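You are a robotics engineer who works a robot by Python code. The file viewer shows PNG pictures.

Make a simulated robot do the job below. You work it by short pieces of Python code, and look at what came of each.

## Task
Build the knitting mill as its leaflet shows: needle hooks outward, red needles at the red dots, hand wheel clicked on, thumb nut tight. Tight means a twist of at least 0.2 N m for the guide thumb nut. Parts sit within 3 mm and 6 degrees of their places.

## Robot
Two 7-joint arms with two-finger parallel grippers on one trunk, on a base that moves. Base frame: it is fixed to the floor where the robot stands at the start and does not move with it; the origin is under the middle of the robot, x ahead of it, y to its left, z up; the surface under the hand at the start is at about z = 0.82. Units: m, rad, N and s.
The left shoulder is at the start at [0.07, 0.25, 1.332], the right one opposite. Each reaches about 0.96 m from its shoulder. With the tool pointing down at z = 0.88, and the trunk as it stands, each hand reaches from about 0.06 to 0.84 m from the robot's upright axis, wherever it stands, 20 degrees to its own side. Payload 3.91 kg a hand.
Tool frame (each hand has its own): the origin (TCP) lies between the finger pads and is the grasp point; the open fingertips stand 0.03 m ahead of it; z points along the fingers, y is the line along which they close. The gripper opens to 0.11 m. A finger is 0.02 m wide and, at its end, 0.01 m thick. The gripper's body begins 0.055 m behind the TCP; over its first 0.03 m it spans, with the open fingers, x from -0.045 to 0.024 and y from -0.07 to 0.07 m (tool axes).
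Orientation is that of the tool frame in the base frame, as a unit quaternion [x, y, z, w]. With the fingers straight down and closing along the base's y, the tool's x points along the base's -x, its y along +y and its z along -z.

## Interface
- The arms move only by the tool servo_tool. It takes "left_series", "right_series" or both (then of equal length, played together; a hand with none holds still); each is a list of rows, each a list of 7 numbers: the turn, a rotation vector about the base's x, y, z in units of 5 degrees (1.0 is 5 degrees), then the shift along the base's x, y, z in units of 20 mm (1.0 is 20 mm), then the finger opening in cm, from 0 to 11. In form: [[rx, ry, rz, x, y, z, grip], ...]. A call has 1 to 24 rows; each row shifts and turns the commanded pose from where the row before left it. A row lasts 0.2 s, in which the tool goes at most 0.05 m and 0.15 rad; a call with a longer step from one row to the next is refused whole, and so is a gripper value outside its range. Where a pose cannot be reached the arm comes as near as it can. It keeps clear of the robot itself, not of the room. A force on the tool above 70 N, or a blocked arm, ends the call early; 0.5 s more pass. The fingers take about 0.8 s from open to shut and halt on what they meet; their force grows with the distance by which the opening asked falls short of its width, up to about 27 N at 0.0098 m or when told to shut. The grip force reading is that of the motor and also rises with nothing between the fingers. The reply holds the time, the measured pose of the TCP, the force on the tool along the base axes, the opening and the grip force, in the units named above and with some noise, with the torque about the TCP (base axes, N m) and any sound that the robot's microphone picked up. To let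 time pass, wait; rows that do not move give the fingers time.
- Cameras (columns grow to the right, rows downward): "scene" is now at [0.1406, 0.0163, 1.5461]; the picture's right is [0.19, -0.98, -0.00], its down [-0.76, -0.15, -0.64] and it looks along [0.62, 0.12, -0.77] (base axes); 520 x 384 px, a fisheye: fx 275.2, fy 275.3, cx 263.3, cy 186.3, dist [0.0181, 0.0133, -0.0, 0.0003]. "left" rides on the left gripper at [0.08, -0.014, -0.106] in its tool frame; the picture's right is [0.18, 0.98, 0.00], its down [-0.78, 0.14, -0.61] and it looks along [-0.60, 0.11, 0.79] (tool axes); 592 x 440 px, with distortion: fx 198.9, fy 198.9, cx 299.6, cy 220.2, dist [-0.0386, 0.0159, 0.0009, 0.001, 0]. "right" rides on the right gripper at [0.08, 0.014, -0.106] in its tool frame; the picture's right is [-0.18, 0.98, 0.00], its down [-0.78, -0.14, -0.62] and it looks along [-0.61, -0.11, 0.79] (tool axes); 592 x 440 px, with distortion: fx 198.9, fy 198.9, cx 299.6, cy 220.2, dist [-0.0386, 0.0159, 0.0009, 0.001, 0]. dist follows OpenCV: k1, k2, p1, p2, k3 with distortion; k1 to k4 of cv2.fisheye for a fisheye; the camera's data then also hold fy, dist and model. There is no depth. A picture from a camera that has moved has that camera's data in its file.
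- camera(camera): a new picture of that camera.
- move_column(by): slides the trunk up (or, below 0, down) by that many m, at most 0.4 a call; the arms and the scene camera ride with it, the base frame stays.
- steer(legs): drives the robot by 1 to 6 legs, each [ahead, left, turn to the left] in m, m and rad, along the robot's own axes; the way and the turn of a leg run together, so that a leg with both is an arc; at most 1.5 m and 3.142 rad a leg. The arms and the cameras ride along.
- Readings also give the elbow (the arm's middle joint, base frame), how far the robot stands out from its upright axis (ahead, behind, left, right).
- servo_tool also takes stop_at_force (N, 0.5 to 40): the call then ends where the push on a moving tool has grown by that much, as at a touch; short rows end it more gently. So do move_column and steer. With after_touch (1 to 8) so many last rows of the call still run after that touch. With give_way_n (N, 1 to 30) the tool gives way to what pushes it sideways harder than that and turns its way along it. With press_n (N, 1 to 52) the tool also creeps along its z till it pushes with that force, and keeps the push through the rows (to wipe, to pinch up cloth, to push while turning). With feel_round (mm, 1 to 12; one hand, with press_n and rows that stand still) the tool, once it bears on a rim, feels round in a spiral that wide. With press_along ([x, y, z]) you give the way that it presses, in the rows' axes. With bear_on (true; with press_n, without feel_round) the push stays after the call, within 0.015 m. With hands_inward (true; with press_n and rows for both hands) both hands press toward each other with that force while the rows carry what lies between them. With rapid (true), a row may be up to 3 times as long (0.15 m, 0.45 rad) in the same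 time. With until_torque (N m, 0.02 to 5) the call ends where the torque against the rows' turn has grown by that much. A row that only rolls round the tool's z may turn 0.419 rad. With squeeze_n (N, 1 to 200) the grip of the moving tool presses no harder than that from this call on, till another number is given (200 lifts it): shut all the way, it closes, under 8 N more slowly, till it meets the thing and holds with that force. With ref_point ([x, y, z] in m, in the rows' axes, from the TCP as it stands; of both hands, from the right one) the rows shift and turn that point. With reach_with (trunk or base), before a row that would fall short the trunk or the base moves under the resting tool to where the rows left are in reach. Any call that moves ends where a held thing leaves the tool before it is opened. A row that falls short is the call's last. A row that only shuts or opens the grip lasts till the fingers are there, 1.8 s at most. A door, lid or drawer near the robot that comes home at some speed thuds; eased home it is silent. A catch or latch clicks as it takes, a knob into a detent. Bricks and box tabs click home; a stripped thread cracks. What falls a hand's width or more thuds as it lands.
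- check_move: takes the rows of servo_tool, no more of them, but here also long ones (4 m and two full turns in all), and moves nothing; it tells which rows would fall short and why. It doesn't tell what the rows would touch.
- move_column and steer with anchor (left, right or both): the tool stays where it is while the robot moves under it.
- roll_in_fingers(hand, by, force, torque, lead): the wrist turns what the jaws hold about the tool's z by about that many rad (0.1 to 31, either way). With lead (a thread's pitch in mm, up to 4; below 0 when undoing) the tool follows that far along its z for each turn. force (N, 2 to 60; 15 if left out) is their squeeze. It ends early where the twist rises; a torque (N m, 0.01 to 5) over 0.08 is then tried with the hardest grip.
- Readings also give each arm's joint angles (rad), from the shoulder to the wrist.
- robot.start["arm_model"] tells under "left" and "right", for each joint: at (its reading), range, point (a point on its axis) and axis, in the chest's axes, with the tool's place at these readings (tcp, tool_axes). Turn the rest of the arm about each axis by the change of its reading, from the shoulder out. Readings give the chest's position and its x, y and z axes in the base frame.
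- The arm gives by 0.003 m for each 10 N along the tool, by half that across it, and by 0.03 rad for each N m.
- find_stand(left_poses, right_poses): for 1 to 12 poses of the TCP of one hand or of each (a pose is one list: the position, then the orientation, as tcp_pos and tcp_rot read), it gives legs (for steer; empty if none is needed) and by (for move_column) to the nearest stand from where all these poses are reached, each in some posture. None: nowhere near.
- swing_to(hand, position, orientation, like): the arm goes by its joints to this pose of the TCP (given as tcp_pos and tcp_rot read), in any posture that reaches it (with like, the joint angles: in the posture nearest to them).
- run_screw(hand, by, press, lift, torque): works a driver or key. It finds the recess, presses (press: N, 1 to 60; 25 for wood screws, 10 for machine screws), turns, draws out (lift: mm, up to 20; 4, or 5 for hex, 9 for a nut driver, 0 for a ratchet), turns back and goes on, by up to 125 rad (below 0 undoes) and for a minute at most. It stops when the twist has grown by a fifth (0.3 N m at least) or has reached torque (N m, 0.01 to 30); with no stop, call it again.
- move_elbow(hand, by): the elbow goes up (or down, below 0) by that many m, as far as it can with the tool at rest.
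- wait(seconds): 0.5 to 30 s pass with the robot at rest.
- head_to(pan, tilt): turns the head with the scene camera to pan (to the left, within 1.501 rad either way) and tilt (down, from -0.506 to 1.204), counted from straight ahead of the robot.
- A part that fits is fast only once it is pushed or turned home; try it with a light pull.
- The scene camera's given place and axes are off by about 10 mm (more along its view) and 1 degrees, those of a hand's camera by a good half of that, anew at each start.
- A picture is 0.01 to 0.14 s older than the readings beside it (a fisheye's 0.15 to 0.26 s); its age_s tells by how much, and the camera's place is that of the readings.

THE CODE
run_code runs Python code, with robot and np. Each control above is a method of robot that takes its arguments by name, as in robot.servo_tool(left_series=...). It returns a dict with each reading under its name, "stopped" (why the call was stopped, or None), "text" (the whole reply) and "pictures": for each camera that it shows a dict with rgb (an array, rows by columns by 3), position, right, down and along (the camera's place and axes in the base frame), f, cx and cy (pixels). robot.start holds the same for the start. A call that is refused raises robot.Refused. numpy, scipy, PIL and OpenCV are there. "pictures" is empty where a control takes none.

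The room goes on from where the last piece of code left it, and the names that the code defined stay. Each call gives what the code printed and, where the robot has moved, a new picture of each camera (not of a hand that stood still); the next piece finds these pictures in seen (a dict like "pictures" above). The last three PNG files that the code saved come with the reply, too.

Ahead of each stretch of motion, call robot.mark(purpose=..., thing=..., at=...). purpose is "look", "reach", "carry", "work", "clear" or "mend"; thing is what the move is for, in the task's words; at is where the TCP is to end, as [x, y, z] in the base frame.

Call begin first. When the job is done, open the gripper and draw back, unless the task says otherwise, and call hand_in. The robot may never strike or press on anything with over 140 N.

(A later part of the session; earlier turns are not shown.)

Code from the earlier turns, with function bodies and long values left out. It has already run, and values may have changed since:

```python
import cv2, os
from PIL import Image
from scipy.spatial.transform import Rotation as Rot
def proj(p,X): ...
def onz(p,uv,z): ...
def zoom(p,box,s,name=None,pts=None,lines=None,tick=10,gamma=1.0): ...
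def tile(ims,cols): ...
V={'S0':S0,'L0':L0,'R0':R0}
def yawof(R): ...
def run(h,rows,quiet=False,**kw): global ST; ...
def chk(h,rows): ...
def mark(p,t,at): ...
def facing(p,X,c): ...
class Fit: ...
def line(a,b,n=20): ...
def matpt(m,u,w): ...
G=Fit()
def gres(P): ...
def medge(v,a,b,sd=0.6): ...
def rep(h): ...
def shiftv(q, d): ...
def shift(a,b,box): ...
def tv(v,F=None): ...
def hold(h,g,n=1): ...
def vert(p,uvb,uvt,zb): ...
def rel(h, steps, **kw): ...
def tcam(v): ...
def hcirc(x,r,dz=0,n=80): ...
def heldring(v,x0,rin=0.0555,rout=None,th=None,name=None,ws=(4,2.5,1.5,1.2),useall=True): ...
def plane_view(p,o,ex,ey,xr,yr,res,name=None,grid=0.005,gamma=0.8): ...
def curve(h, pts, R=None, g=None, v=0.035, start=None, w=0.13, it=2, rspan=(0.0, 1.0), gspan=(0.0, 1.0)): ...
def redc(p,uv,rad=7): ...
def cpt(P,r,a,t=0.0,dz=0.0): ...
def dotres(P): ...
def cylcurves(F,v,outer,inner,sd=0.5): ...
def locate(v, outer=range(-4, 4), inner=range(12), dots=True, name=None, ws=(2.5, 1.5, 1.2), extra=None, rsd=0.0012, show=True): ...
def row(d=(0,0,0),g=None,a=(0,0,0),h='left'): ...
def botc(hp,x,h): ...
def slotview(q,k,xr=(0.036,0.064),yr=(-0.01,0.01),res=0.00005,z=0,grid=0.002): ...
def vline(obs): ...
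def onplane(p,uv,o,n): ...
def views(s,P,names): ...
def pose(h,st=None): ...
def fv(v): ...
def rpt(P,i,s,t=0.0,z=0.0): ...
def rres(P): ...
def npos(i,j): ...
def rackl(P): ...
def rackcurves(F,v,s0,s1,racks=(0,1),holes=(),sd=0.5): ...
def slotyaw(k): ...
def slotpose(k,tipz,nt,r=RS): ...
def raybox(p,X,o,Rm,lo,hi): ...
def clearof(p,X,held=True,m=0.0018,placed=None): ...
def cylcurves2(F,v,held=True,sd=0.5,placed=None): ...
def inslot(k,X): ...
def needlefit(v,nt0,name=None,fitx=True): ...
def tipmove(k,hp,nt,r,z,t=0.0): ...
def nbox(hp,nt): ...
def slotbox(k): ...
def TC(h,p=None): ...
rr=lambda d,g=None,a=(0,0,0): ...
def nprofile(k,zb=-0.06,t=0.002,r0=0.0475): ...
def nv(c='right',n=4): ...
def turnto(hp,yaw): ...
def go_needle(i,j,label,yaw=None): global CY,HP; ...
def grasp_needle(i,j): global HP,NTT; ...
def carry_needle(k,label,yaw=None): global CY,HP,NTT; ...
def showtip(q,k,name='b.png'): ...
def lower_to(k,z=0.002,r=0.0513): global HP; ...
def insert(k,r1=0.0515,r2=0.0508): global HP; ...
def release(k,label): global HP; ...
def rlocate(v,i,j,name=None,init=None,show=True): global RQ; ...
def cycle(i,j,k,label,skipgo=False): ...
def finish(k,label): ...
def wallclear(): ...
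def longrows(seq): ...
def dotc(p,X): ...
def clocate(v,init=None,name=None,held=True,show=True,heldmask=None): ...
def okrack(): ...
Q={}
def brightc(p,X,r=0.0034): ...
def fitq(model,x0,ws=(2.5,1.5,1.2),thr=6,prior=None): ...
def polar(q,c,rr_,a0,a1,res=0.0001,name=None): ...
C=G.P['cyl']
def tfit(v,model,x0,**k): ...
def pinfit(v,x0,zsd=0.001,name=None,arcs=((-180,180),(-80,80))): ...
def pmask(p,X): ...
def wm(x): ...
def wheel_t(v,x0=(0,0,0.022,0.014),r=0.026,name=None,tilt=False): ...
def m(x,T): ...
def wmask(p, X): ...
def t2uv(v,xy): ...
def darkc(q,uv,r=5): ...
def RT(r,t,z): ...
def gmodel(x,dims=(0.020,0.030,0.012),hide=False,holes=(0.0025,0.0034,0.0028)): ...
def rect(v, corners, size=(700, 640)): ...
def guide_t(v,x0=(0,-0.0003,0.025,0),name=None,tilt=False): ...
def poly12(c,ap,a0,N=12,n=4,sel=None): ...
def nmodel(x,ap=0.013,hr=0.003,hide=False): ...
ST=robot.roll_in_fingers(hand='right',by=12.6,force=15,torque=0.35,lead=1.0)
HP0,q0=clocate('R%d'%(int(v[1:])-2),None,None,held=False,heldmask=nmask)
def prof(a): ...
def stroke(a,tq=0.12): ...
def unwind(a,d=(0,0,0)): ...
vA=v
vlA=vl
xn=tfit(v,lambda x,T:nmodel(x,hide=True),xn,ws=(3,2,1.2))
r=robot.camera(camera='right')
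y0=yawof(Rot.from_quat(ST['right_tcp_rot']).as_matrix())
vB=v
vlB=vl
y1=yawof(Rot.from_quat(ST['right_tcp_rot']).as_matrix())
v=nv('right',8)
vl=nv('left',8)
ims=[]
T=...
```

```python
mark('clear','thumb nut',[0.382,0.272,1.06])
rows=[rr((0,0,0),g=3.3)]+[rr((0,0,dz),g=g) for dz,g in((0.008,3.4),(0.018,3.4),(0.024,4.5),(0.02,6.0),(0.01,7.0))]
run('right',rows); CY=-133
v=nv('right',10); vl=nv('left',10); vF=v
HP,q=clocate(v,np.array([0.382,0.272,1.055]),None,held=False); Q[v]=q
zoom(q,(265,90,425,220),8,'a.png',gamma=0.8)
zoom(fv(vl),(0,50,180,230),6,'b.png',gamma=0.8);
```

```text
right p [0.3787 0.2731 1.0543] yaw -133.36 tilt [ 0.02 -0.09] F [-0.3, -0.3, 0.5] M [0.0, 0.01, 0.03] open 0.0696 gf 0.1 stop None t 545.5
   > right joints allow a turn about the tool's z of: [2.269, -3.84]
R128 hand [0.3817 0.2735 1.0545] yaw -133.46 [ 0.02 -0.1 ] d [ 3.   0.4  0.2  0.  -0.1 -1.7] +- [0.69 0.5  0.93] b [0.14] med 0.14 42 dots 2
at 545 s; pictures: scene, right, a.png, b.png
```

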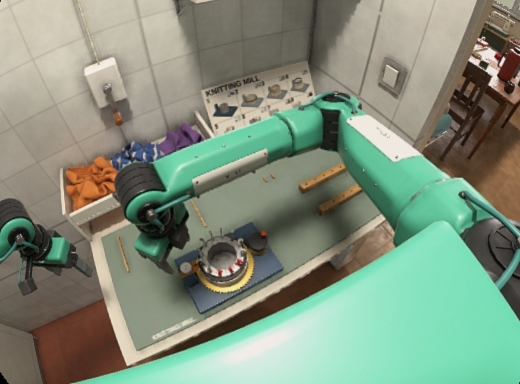

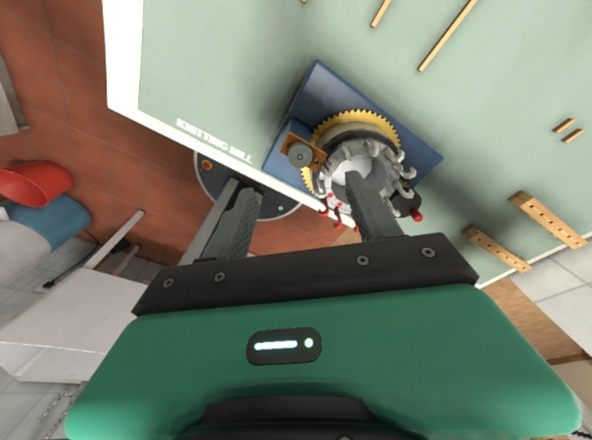

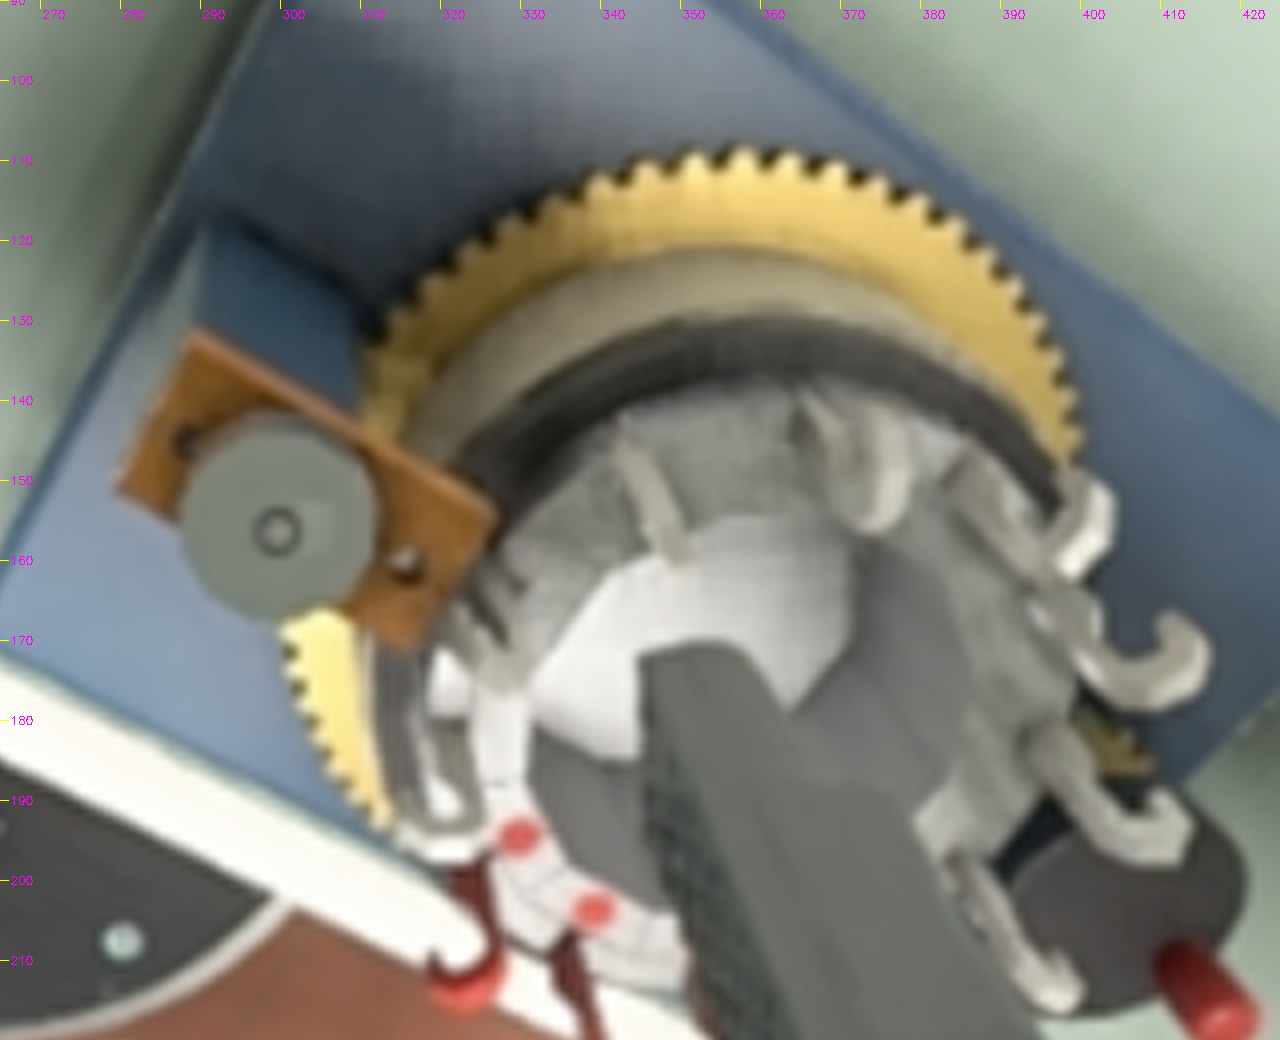

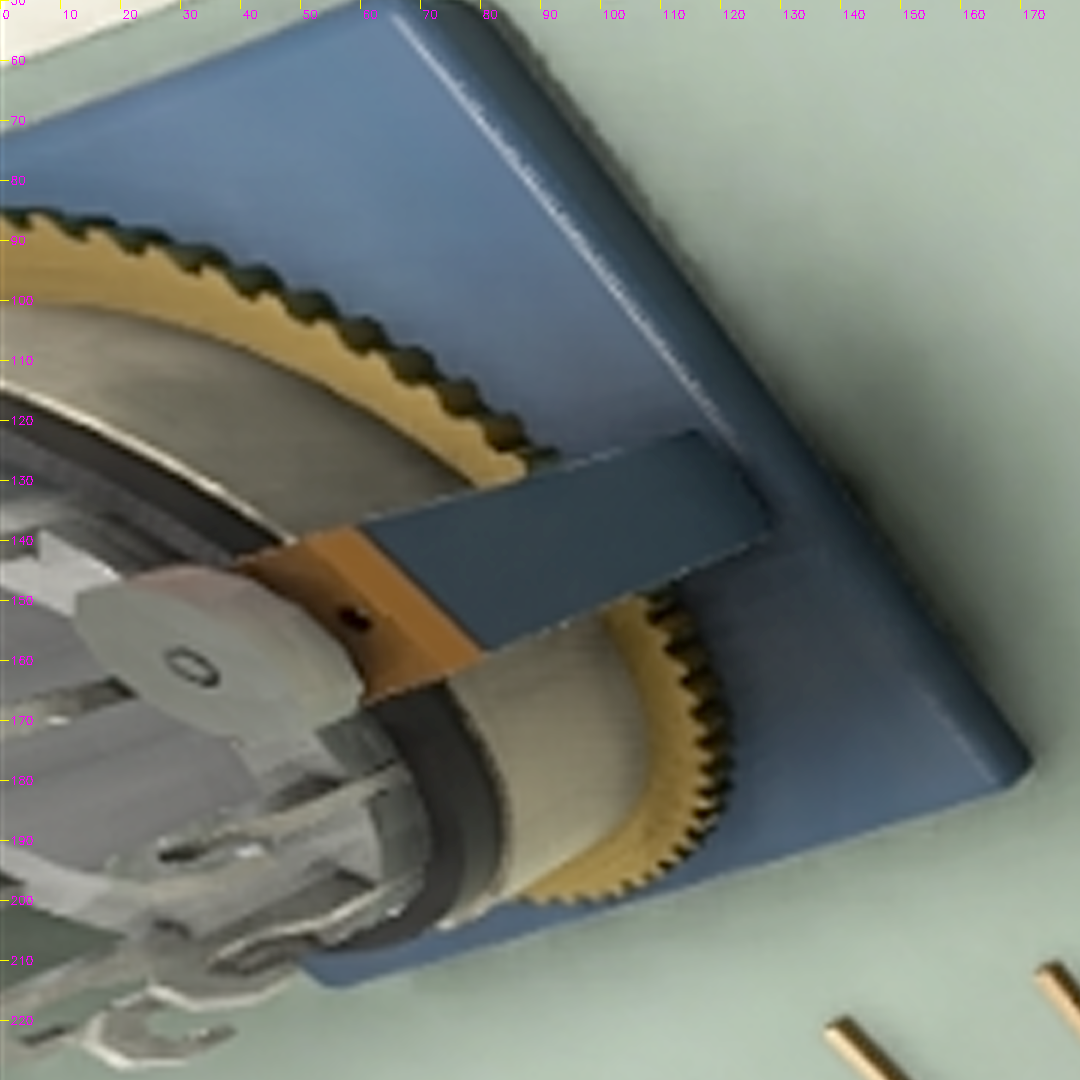

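```python
ims=[]
for k in range(12):
    best=None
    for vv in ('R114','R107','R108','R92','R89','R83'):
        qq=Q[vv]; X=cpt(G.P,0.056,30*k,0,0.03); uv=proj(qq,X)
        if 25<uv[0]<567 and 22<uv[1]<300 and (X-qq['position'])@qq['along']>0: best=vv; break
    if best is None: print(k,'no view'); continue
    L_=[np.array([cpt(G.P,r,30*k,t,0.032) for t in(-0.002,0.002)]) for r in(0.061,0.064)]+[np.array([cpt(G.P,0.047,30*k,t,0) for t in(-0.002,0.002)])]
    h=34 if best in('R92','R89') else 28
    im=zoom(qq,(int(uv[0])-h,int(uv[1])-h,int(uv[0])+h,int(uv[1])+h),340/(2*h),lines=L_,gamma=0.9); cv2.putText(im,'%d %s'%(k,best),(200,330),0,0.7,(255,255,0),2); ims.append(cv2.resize(im,(340,340)))
Image.fromarray(tile(ims,4)).save('a.png')
```

```text
at 545 s; pictures: a.png
```

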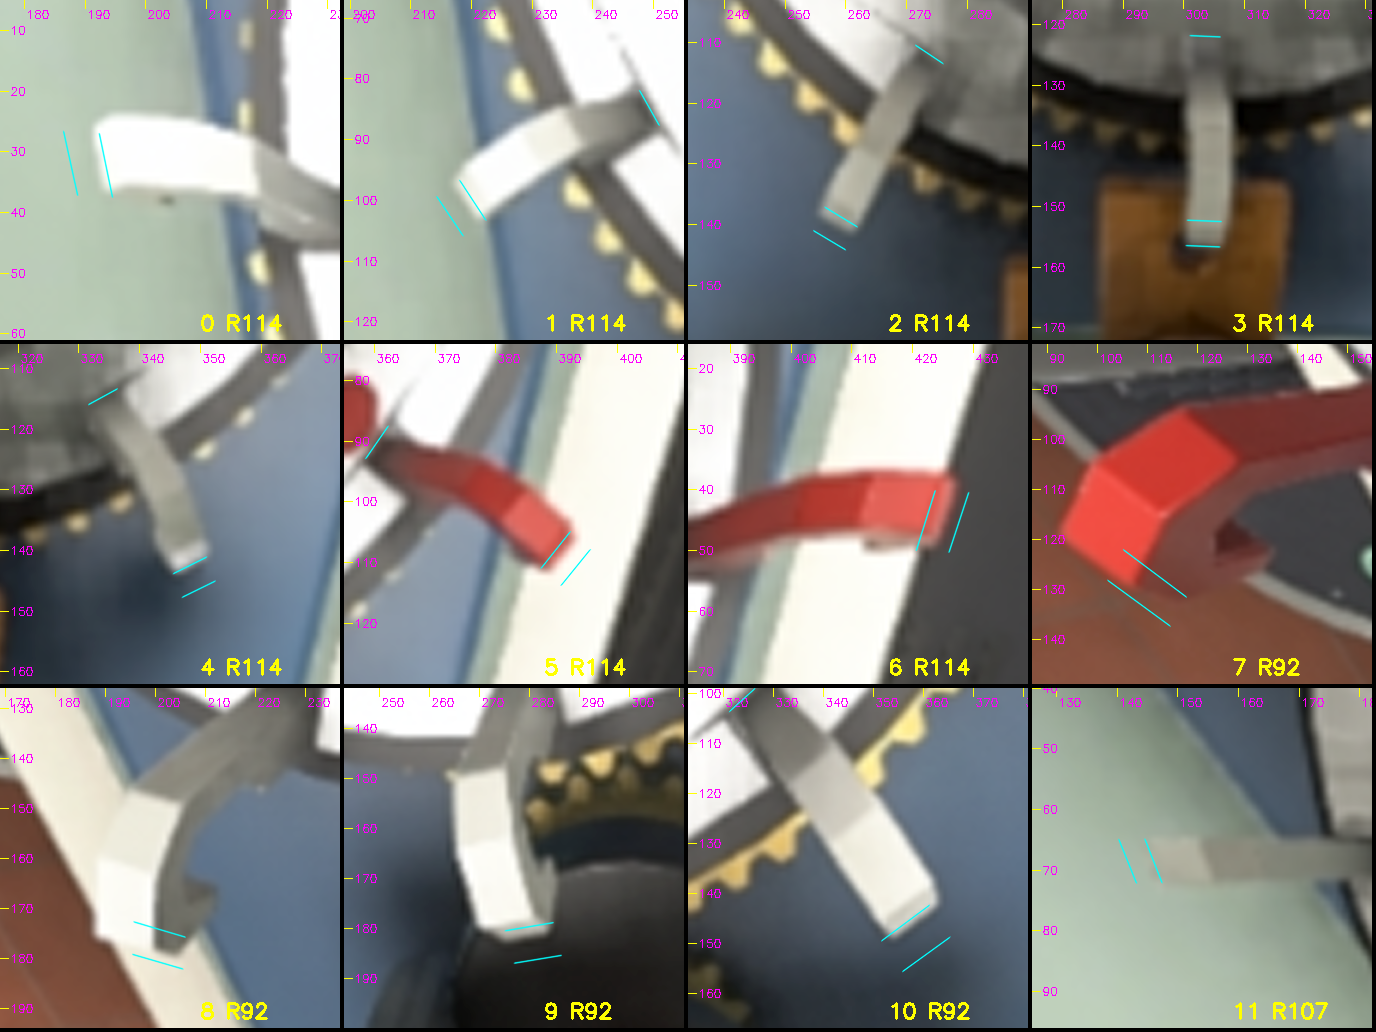

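```python
ims=[]
for vv,qq in (('R110',q0),('R114',Q['R114']),('R128',Q['R128']),('R107',Q['R107'])):
    c=cpt(G.P,0.052,90,0,0.008); uv=proj(qq,c); h=17
    L_=[np.array([cpt(G.P,r,90,t,0) for t in(-0.0045,-0.003)]) for r in(0.047,0.050,0.0546)]+[np.array([cpt(G.P,r,90,t,0) for t in(0.003,0.0045)]) for r in(0.047,0.050,0.0546)]
    im=zoom(qq,(int(uv[0])-h,int(uv[1])-h,int(uv[0])+h,int(uv[1])+h),16,lines=L_,gamma=1.0)
    im=np.clip((im.astype(float)-30)*1.6,0,255).astype(np.uint8); cv2.putText(im,vv,(400,530),0,0.7,(255,255,0),2); ims.append(im)
Image.fromarray(tile(ims,2)).save('a.png')
# a needle seen side-on, for its shape
qq=Q['R128']; ims=[]
for k in (11,10,5,4):
    a=G.P['cy2'][0]+np.radians(30*k); e=np.array([np.cos(a),np.sin(a),0])
    ims.append(plane_view(qq,G.P['cyl'][:3],e,(0,0,-1),(0.04,0.07),(-0.042,0.004),0.0001,gamma=0.8))
Image.fromarray(tile(ims,4)).save('b.png')
print(G.P['cyl'],G.P['cy2'])
```

```text
[0.3909 0.1816 0.9179 0.0385 0.0546 0.0724] [0.1005 0.042  0.0369]
at 545 s; pictures: a.png, b.png
```

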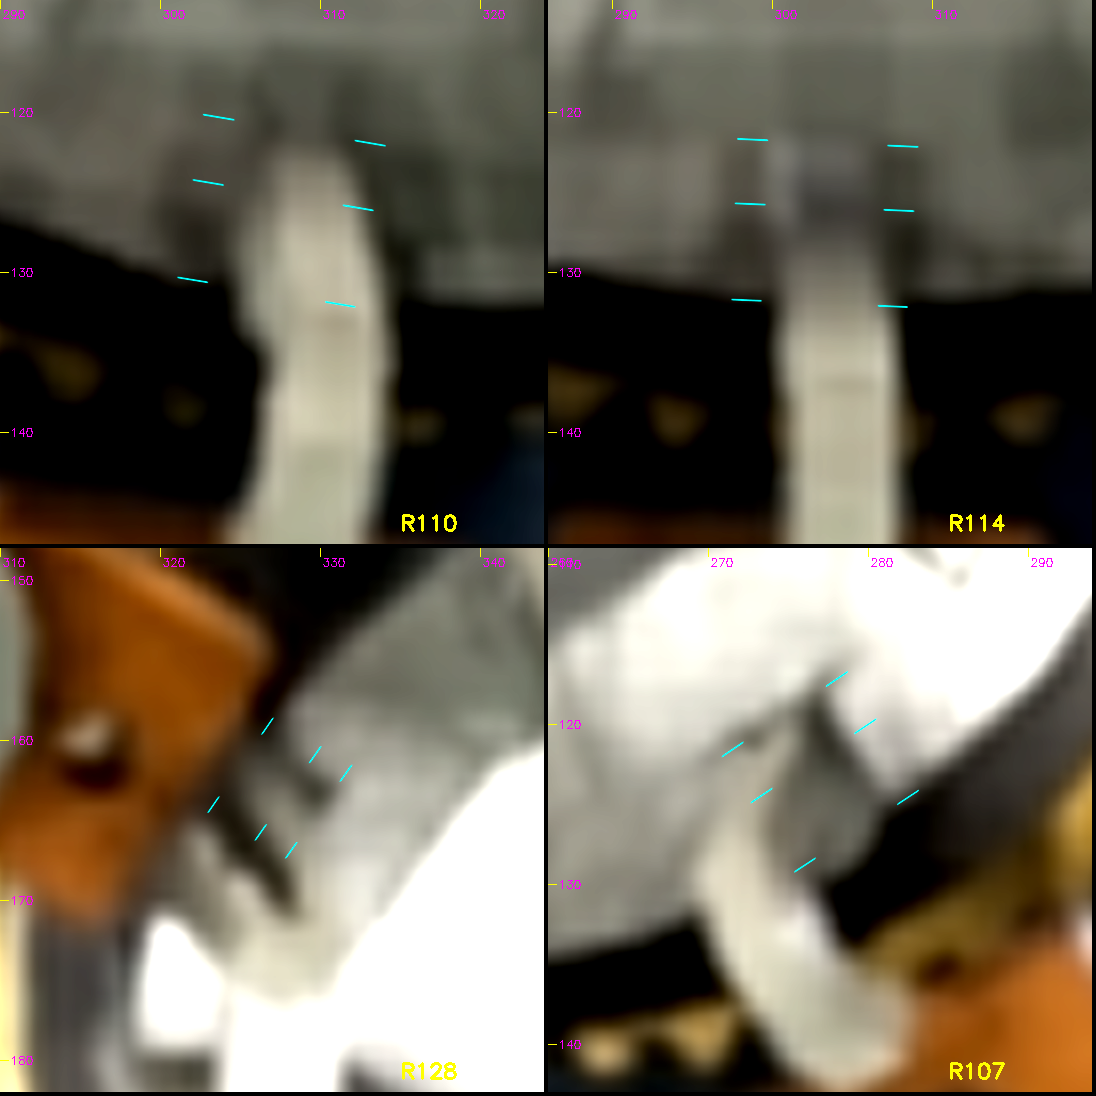

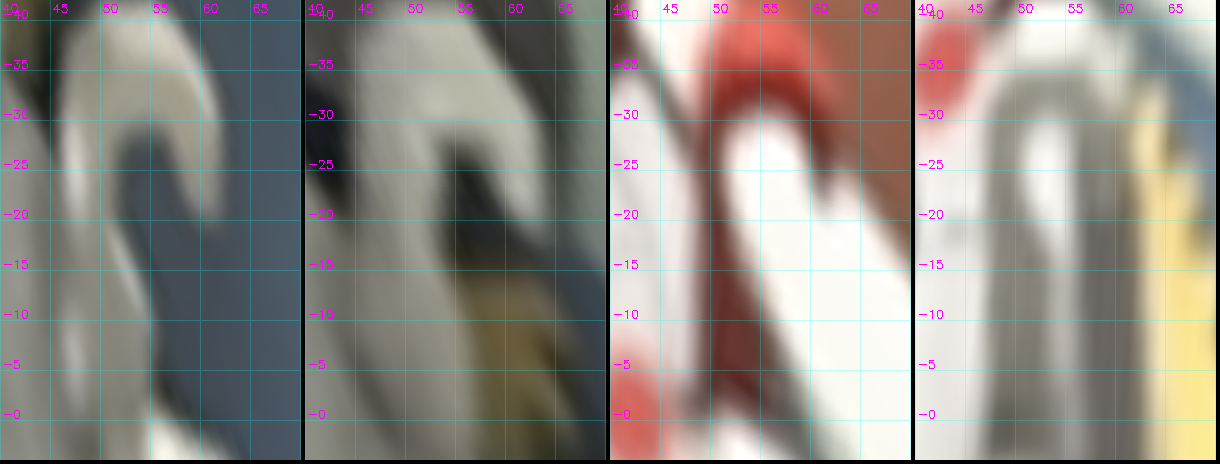

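```python
print({k:np.round(v,4) for k,v in G.P.items() if not k.startswith(('d_','b_'))})
ims=[]
for vv,qq in (('R107',Q['R107']),('R114',Q['R114']),('R128',Q['R128']),('R77',Q['R77'])):
    im=plane_view(qq,[C[0],C[1],0.910],(0,-1,0),(-1,0,0),(-0.085,0.085),(-0.085,0.085),0.00026,gamma=0.55,grid=0)
    for r in (0.0546,0.066): cv2.circle(im,(int(0.085/0.00026),)*2,int(r/0.00026),(0,255,255),1)
    cv2.putText(im,vv,(20,30),0,0.7,(255,255,0),2); ims.append(im)
Image.fromarray(tile(ims,2)).save('a.png')
Image.fromarray(tile([cv2.resize(V[k]['rgb'],None,fx=1.15,fy=1.15) for k in ('L18','L19','L21','L22')],2)).save('b.png')
```

```text
{'c_scene': array([ 0.005 ,  0.0003,  0.0054,  0.0068,  0.0011, -0.0149]), 'c_left': array([ 0.0034, -0.0047,  0.0073, -0.001 , -0.0019,  0.0023]), 'c_right': array([ 0.0001,  0.0036,  0.0018, -0.0046, -0.0001,  0.0035]), 'scr': array([ 0.023 , -0.0638,  0.0251,  0.0457]), 'fin': array([0.0092, 0.03  , 0.001 ]), 'pinion': array([0.6106, 0.1031, 0.8615]), 'knob': array([0.6197, 0.0023, 0.8642]), 'gmid': array([ 0.6271, -0.0638,  0.8446]), 'geye': array([ 0.6292, -0.0857,  0.844 ]), 'nut': array([ 0.6501, -0.2827,  0.8422]), 'pintop': array([0.4012, 0.0785, 0.8932]), 'pinbot': array([0.402 , 0.0794, 0.8455]), 'mFL': array([0.6378, 0.5278, 0.8262]), 'mNR': array([ 0.3512, -0.405 ,  0.8262]), 'mFR': array([ 0.7281, -0.3675,  0.8265]), 'leafc': array([ 0.7499, -0.3502,  0.8368]), 'gear': array([0.5544, 0.4088, 0.8458, 0.0555, 0.08  , 0.0099]), 'blk': array([0.5873, 0.2364, 0.8453, 0.0555, 0.0619, 0.008 ]), 'slv': array([0.3766, 0.3806, 0.868 , 0.0554, 0.0639, 0.04  ]), 'mat': array([0.4944, 0.0612, 0.8265, 0.1003, 0.1897, 0.45  ]), 'cyl': array([0.3909, 0.1816, 0.9179, 0.0385, 0.0546, 0.0724]), 'gear4': array([0.5578, 0.4151, 0.8458, 0.0555, 0.08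  , 0.0099]), 'cy2': array([0.1005, 0.042 , 0.0369]), 'drift': array([-0.0004, -0.0004, -0.0001]), 'rk': array([ 0.4347, -0.1459,  0.8556,  0.1013,  0.0241,  0.2266,  0.0998,  0.    ])}
at 545 s; pictures: a.png, b.png
```

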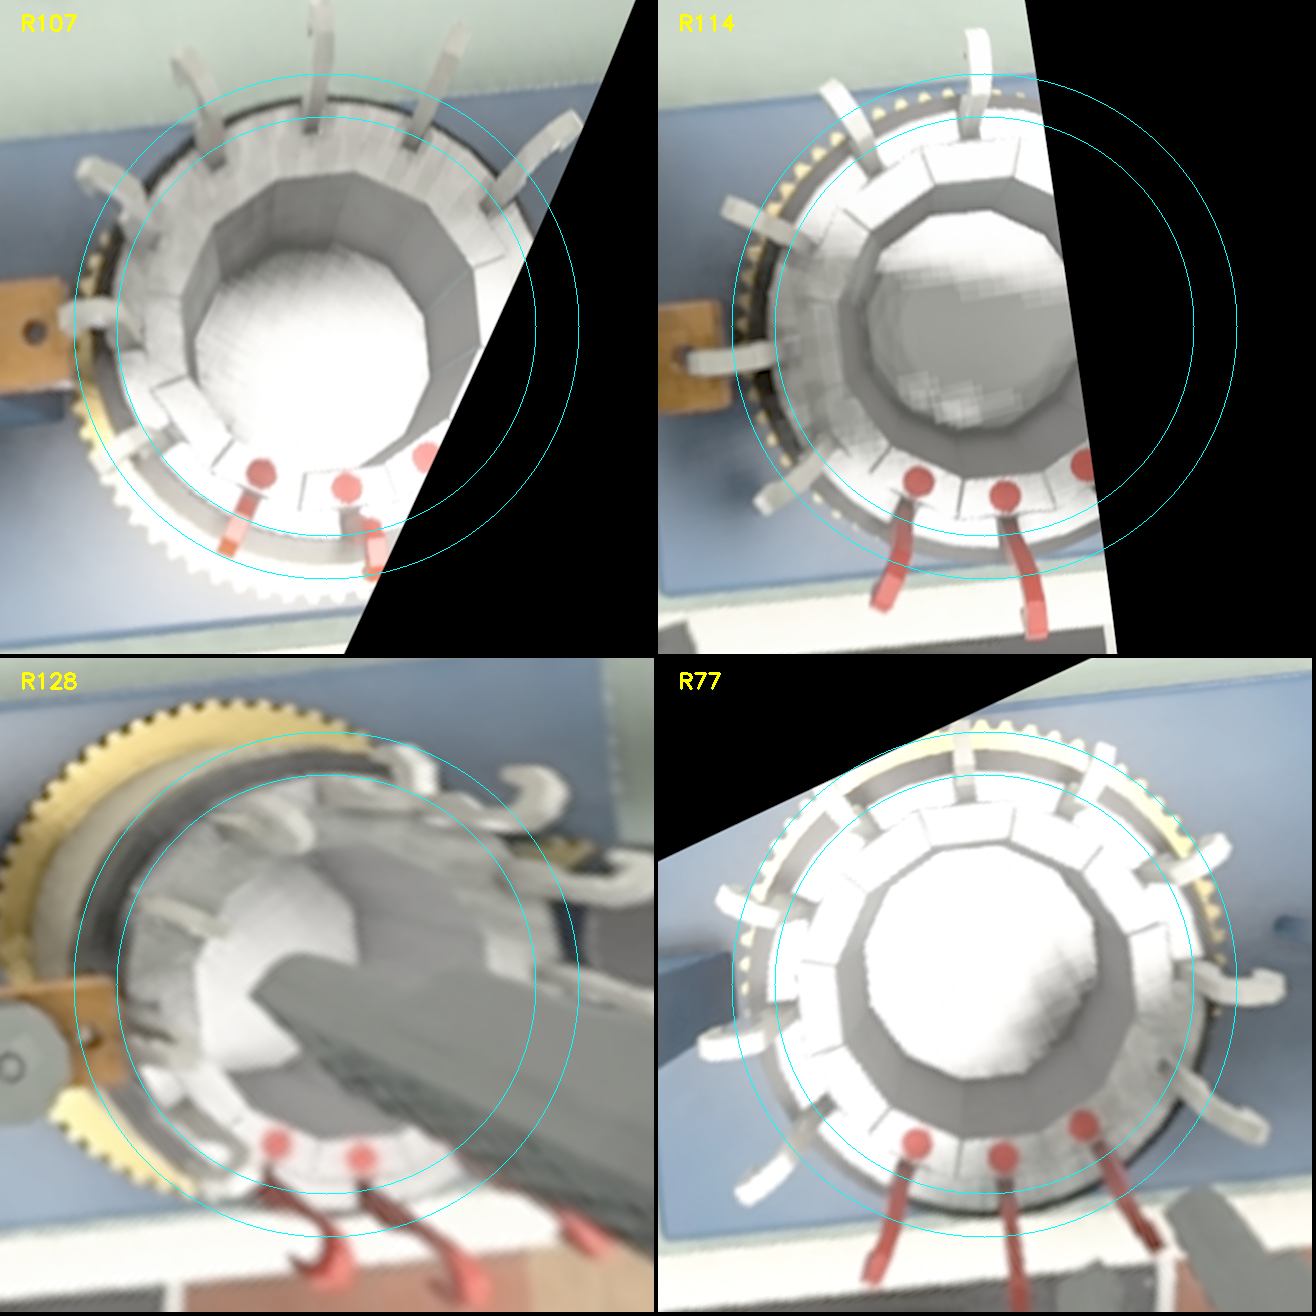

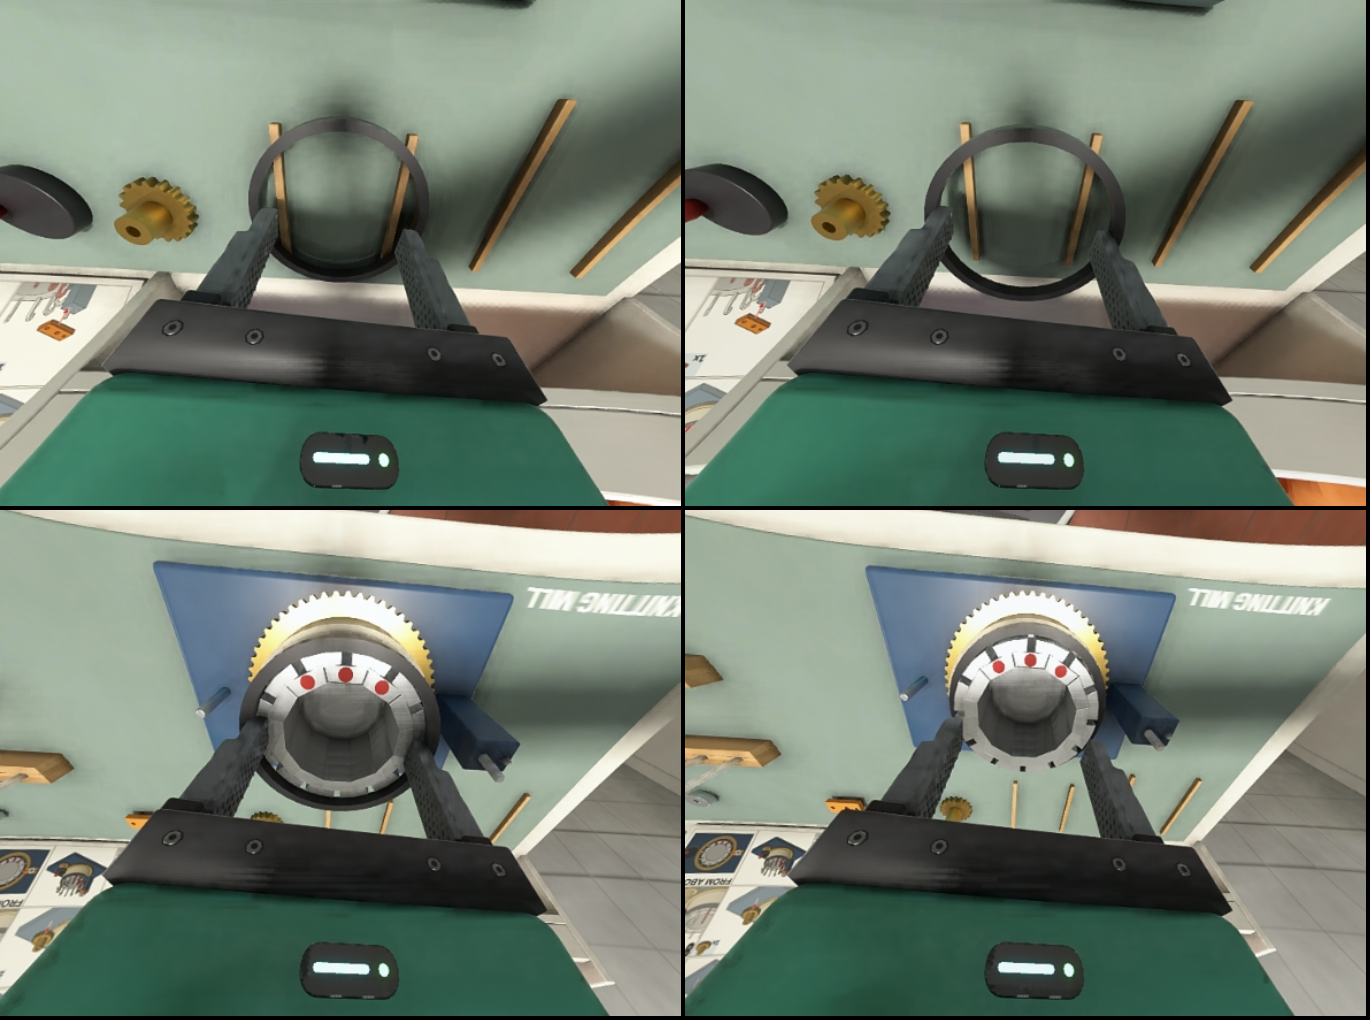

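```python
tgt=np.array([0.42,-0.04,1.09])
rows=curve('right',[np.array([0.39,0.22,1.085]),tgt],g=8.0,start=HP,v=0.04)
r=chk('right',rows)
mark('clear','knitting mill',tgt)
run('right',rows)
vs=nv('scene',12); zoom(V[vs],(165,210,295,320),9,'a.png',gamma=0.9)
Image.fromarray(cv2.resize(V[vs]['rgb'],None,fx=2,fy=2,interpolation=cv2.INTER_CUBIC)).save('b.png')
```

```text
every row is in reach
right p [ 0.4165 -0.0398  1.0911] yaw -133.21 tilt [ 0.02 -0.28] F [0.5, -0.1, 0.0] M [-0.02, -0.01, -0.02] open 0.0796 gf 0.0 stop None t 548.7
   > right joints allow a turn about the tool's z of: [2.618, -3.142]
at 549 s; pictures: scene, right, a.png, b.png
```

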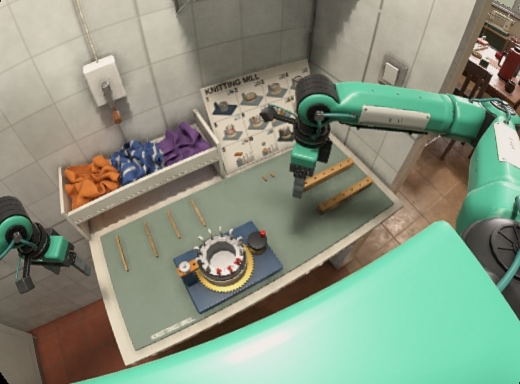

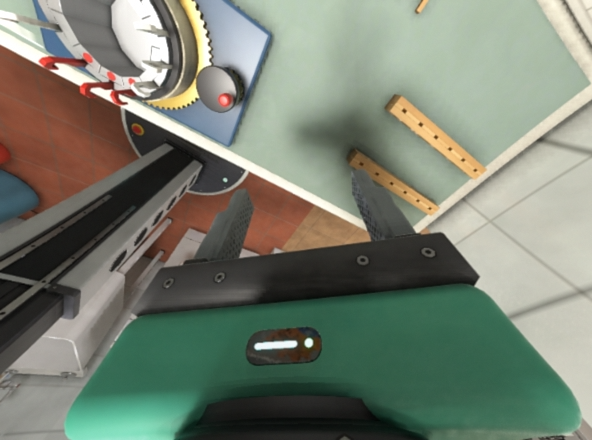

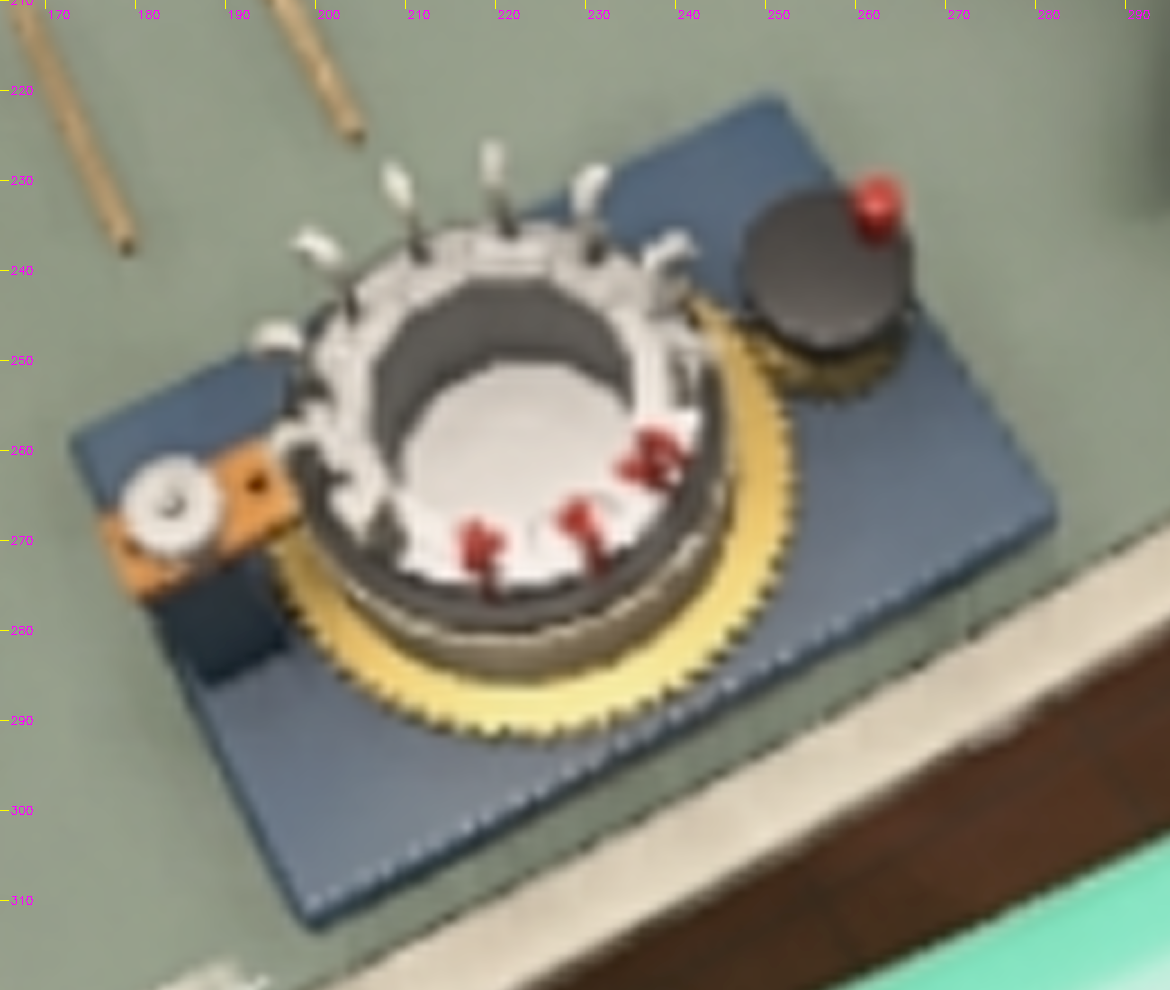

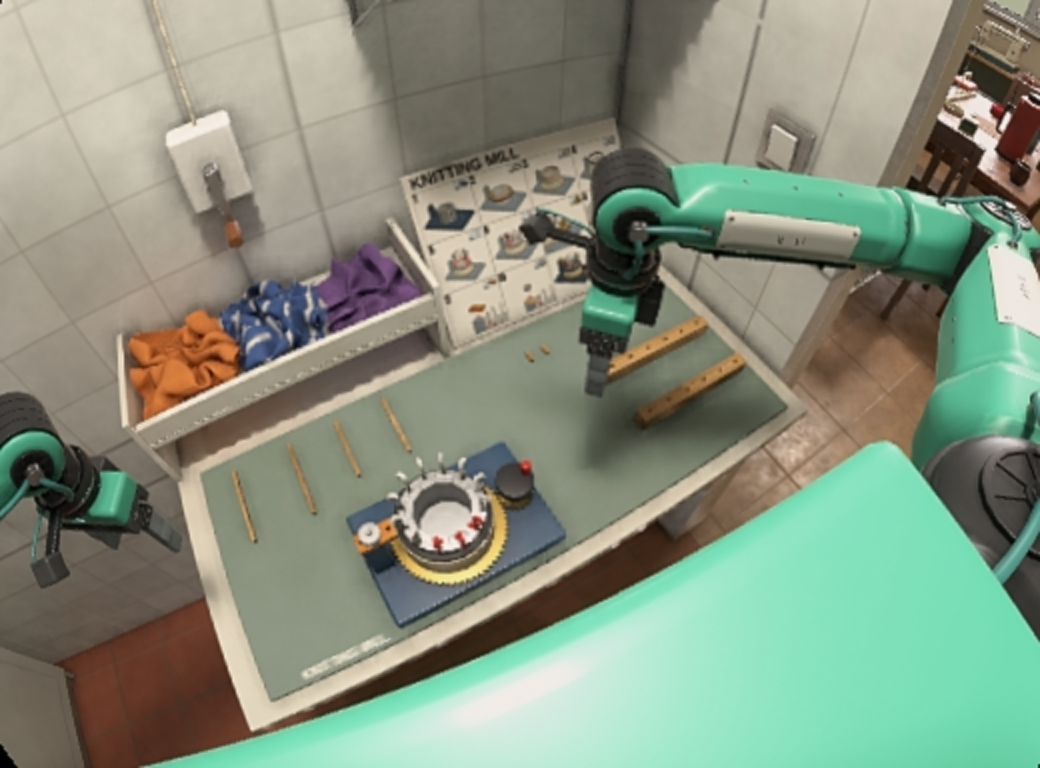

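Request:
hand_in()

```text
Handed in.
```

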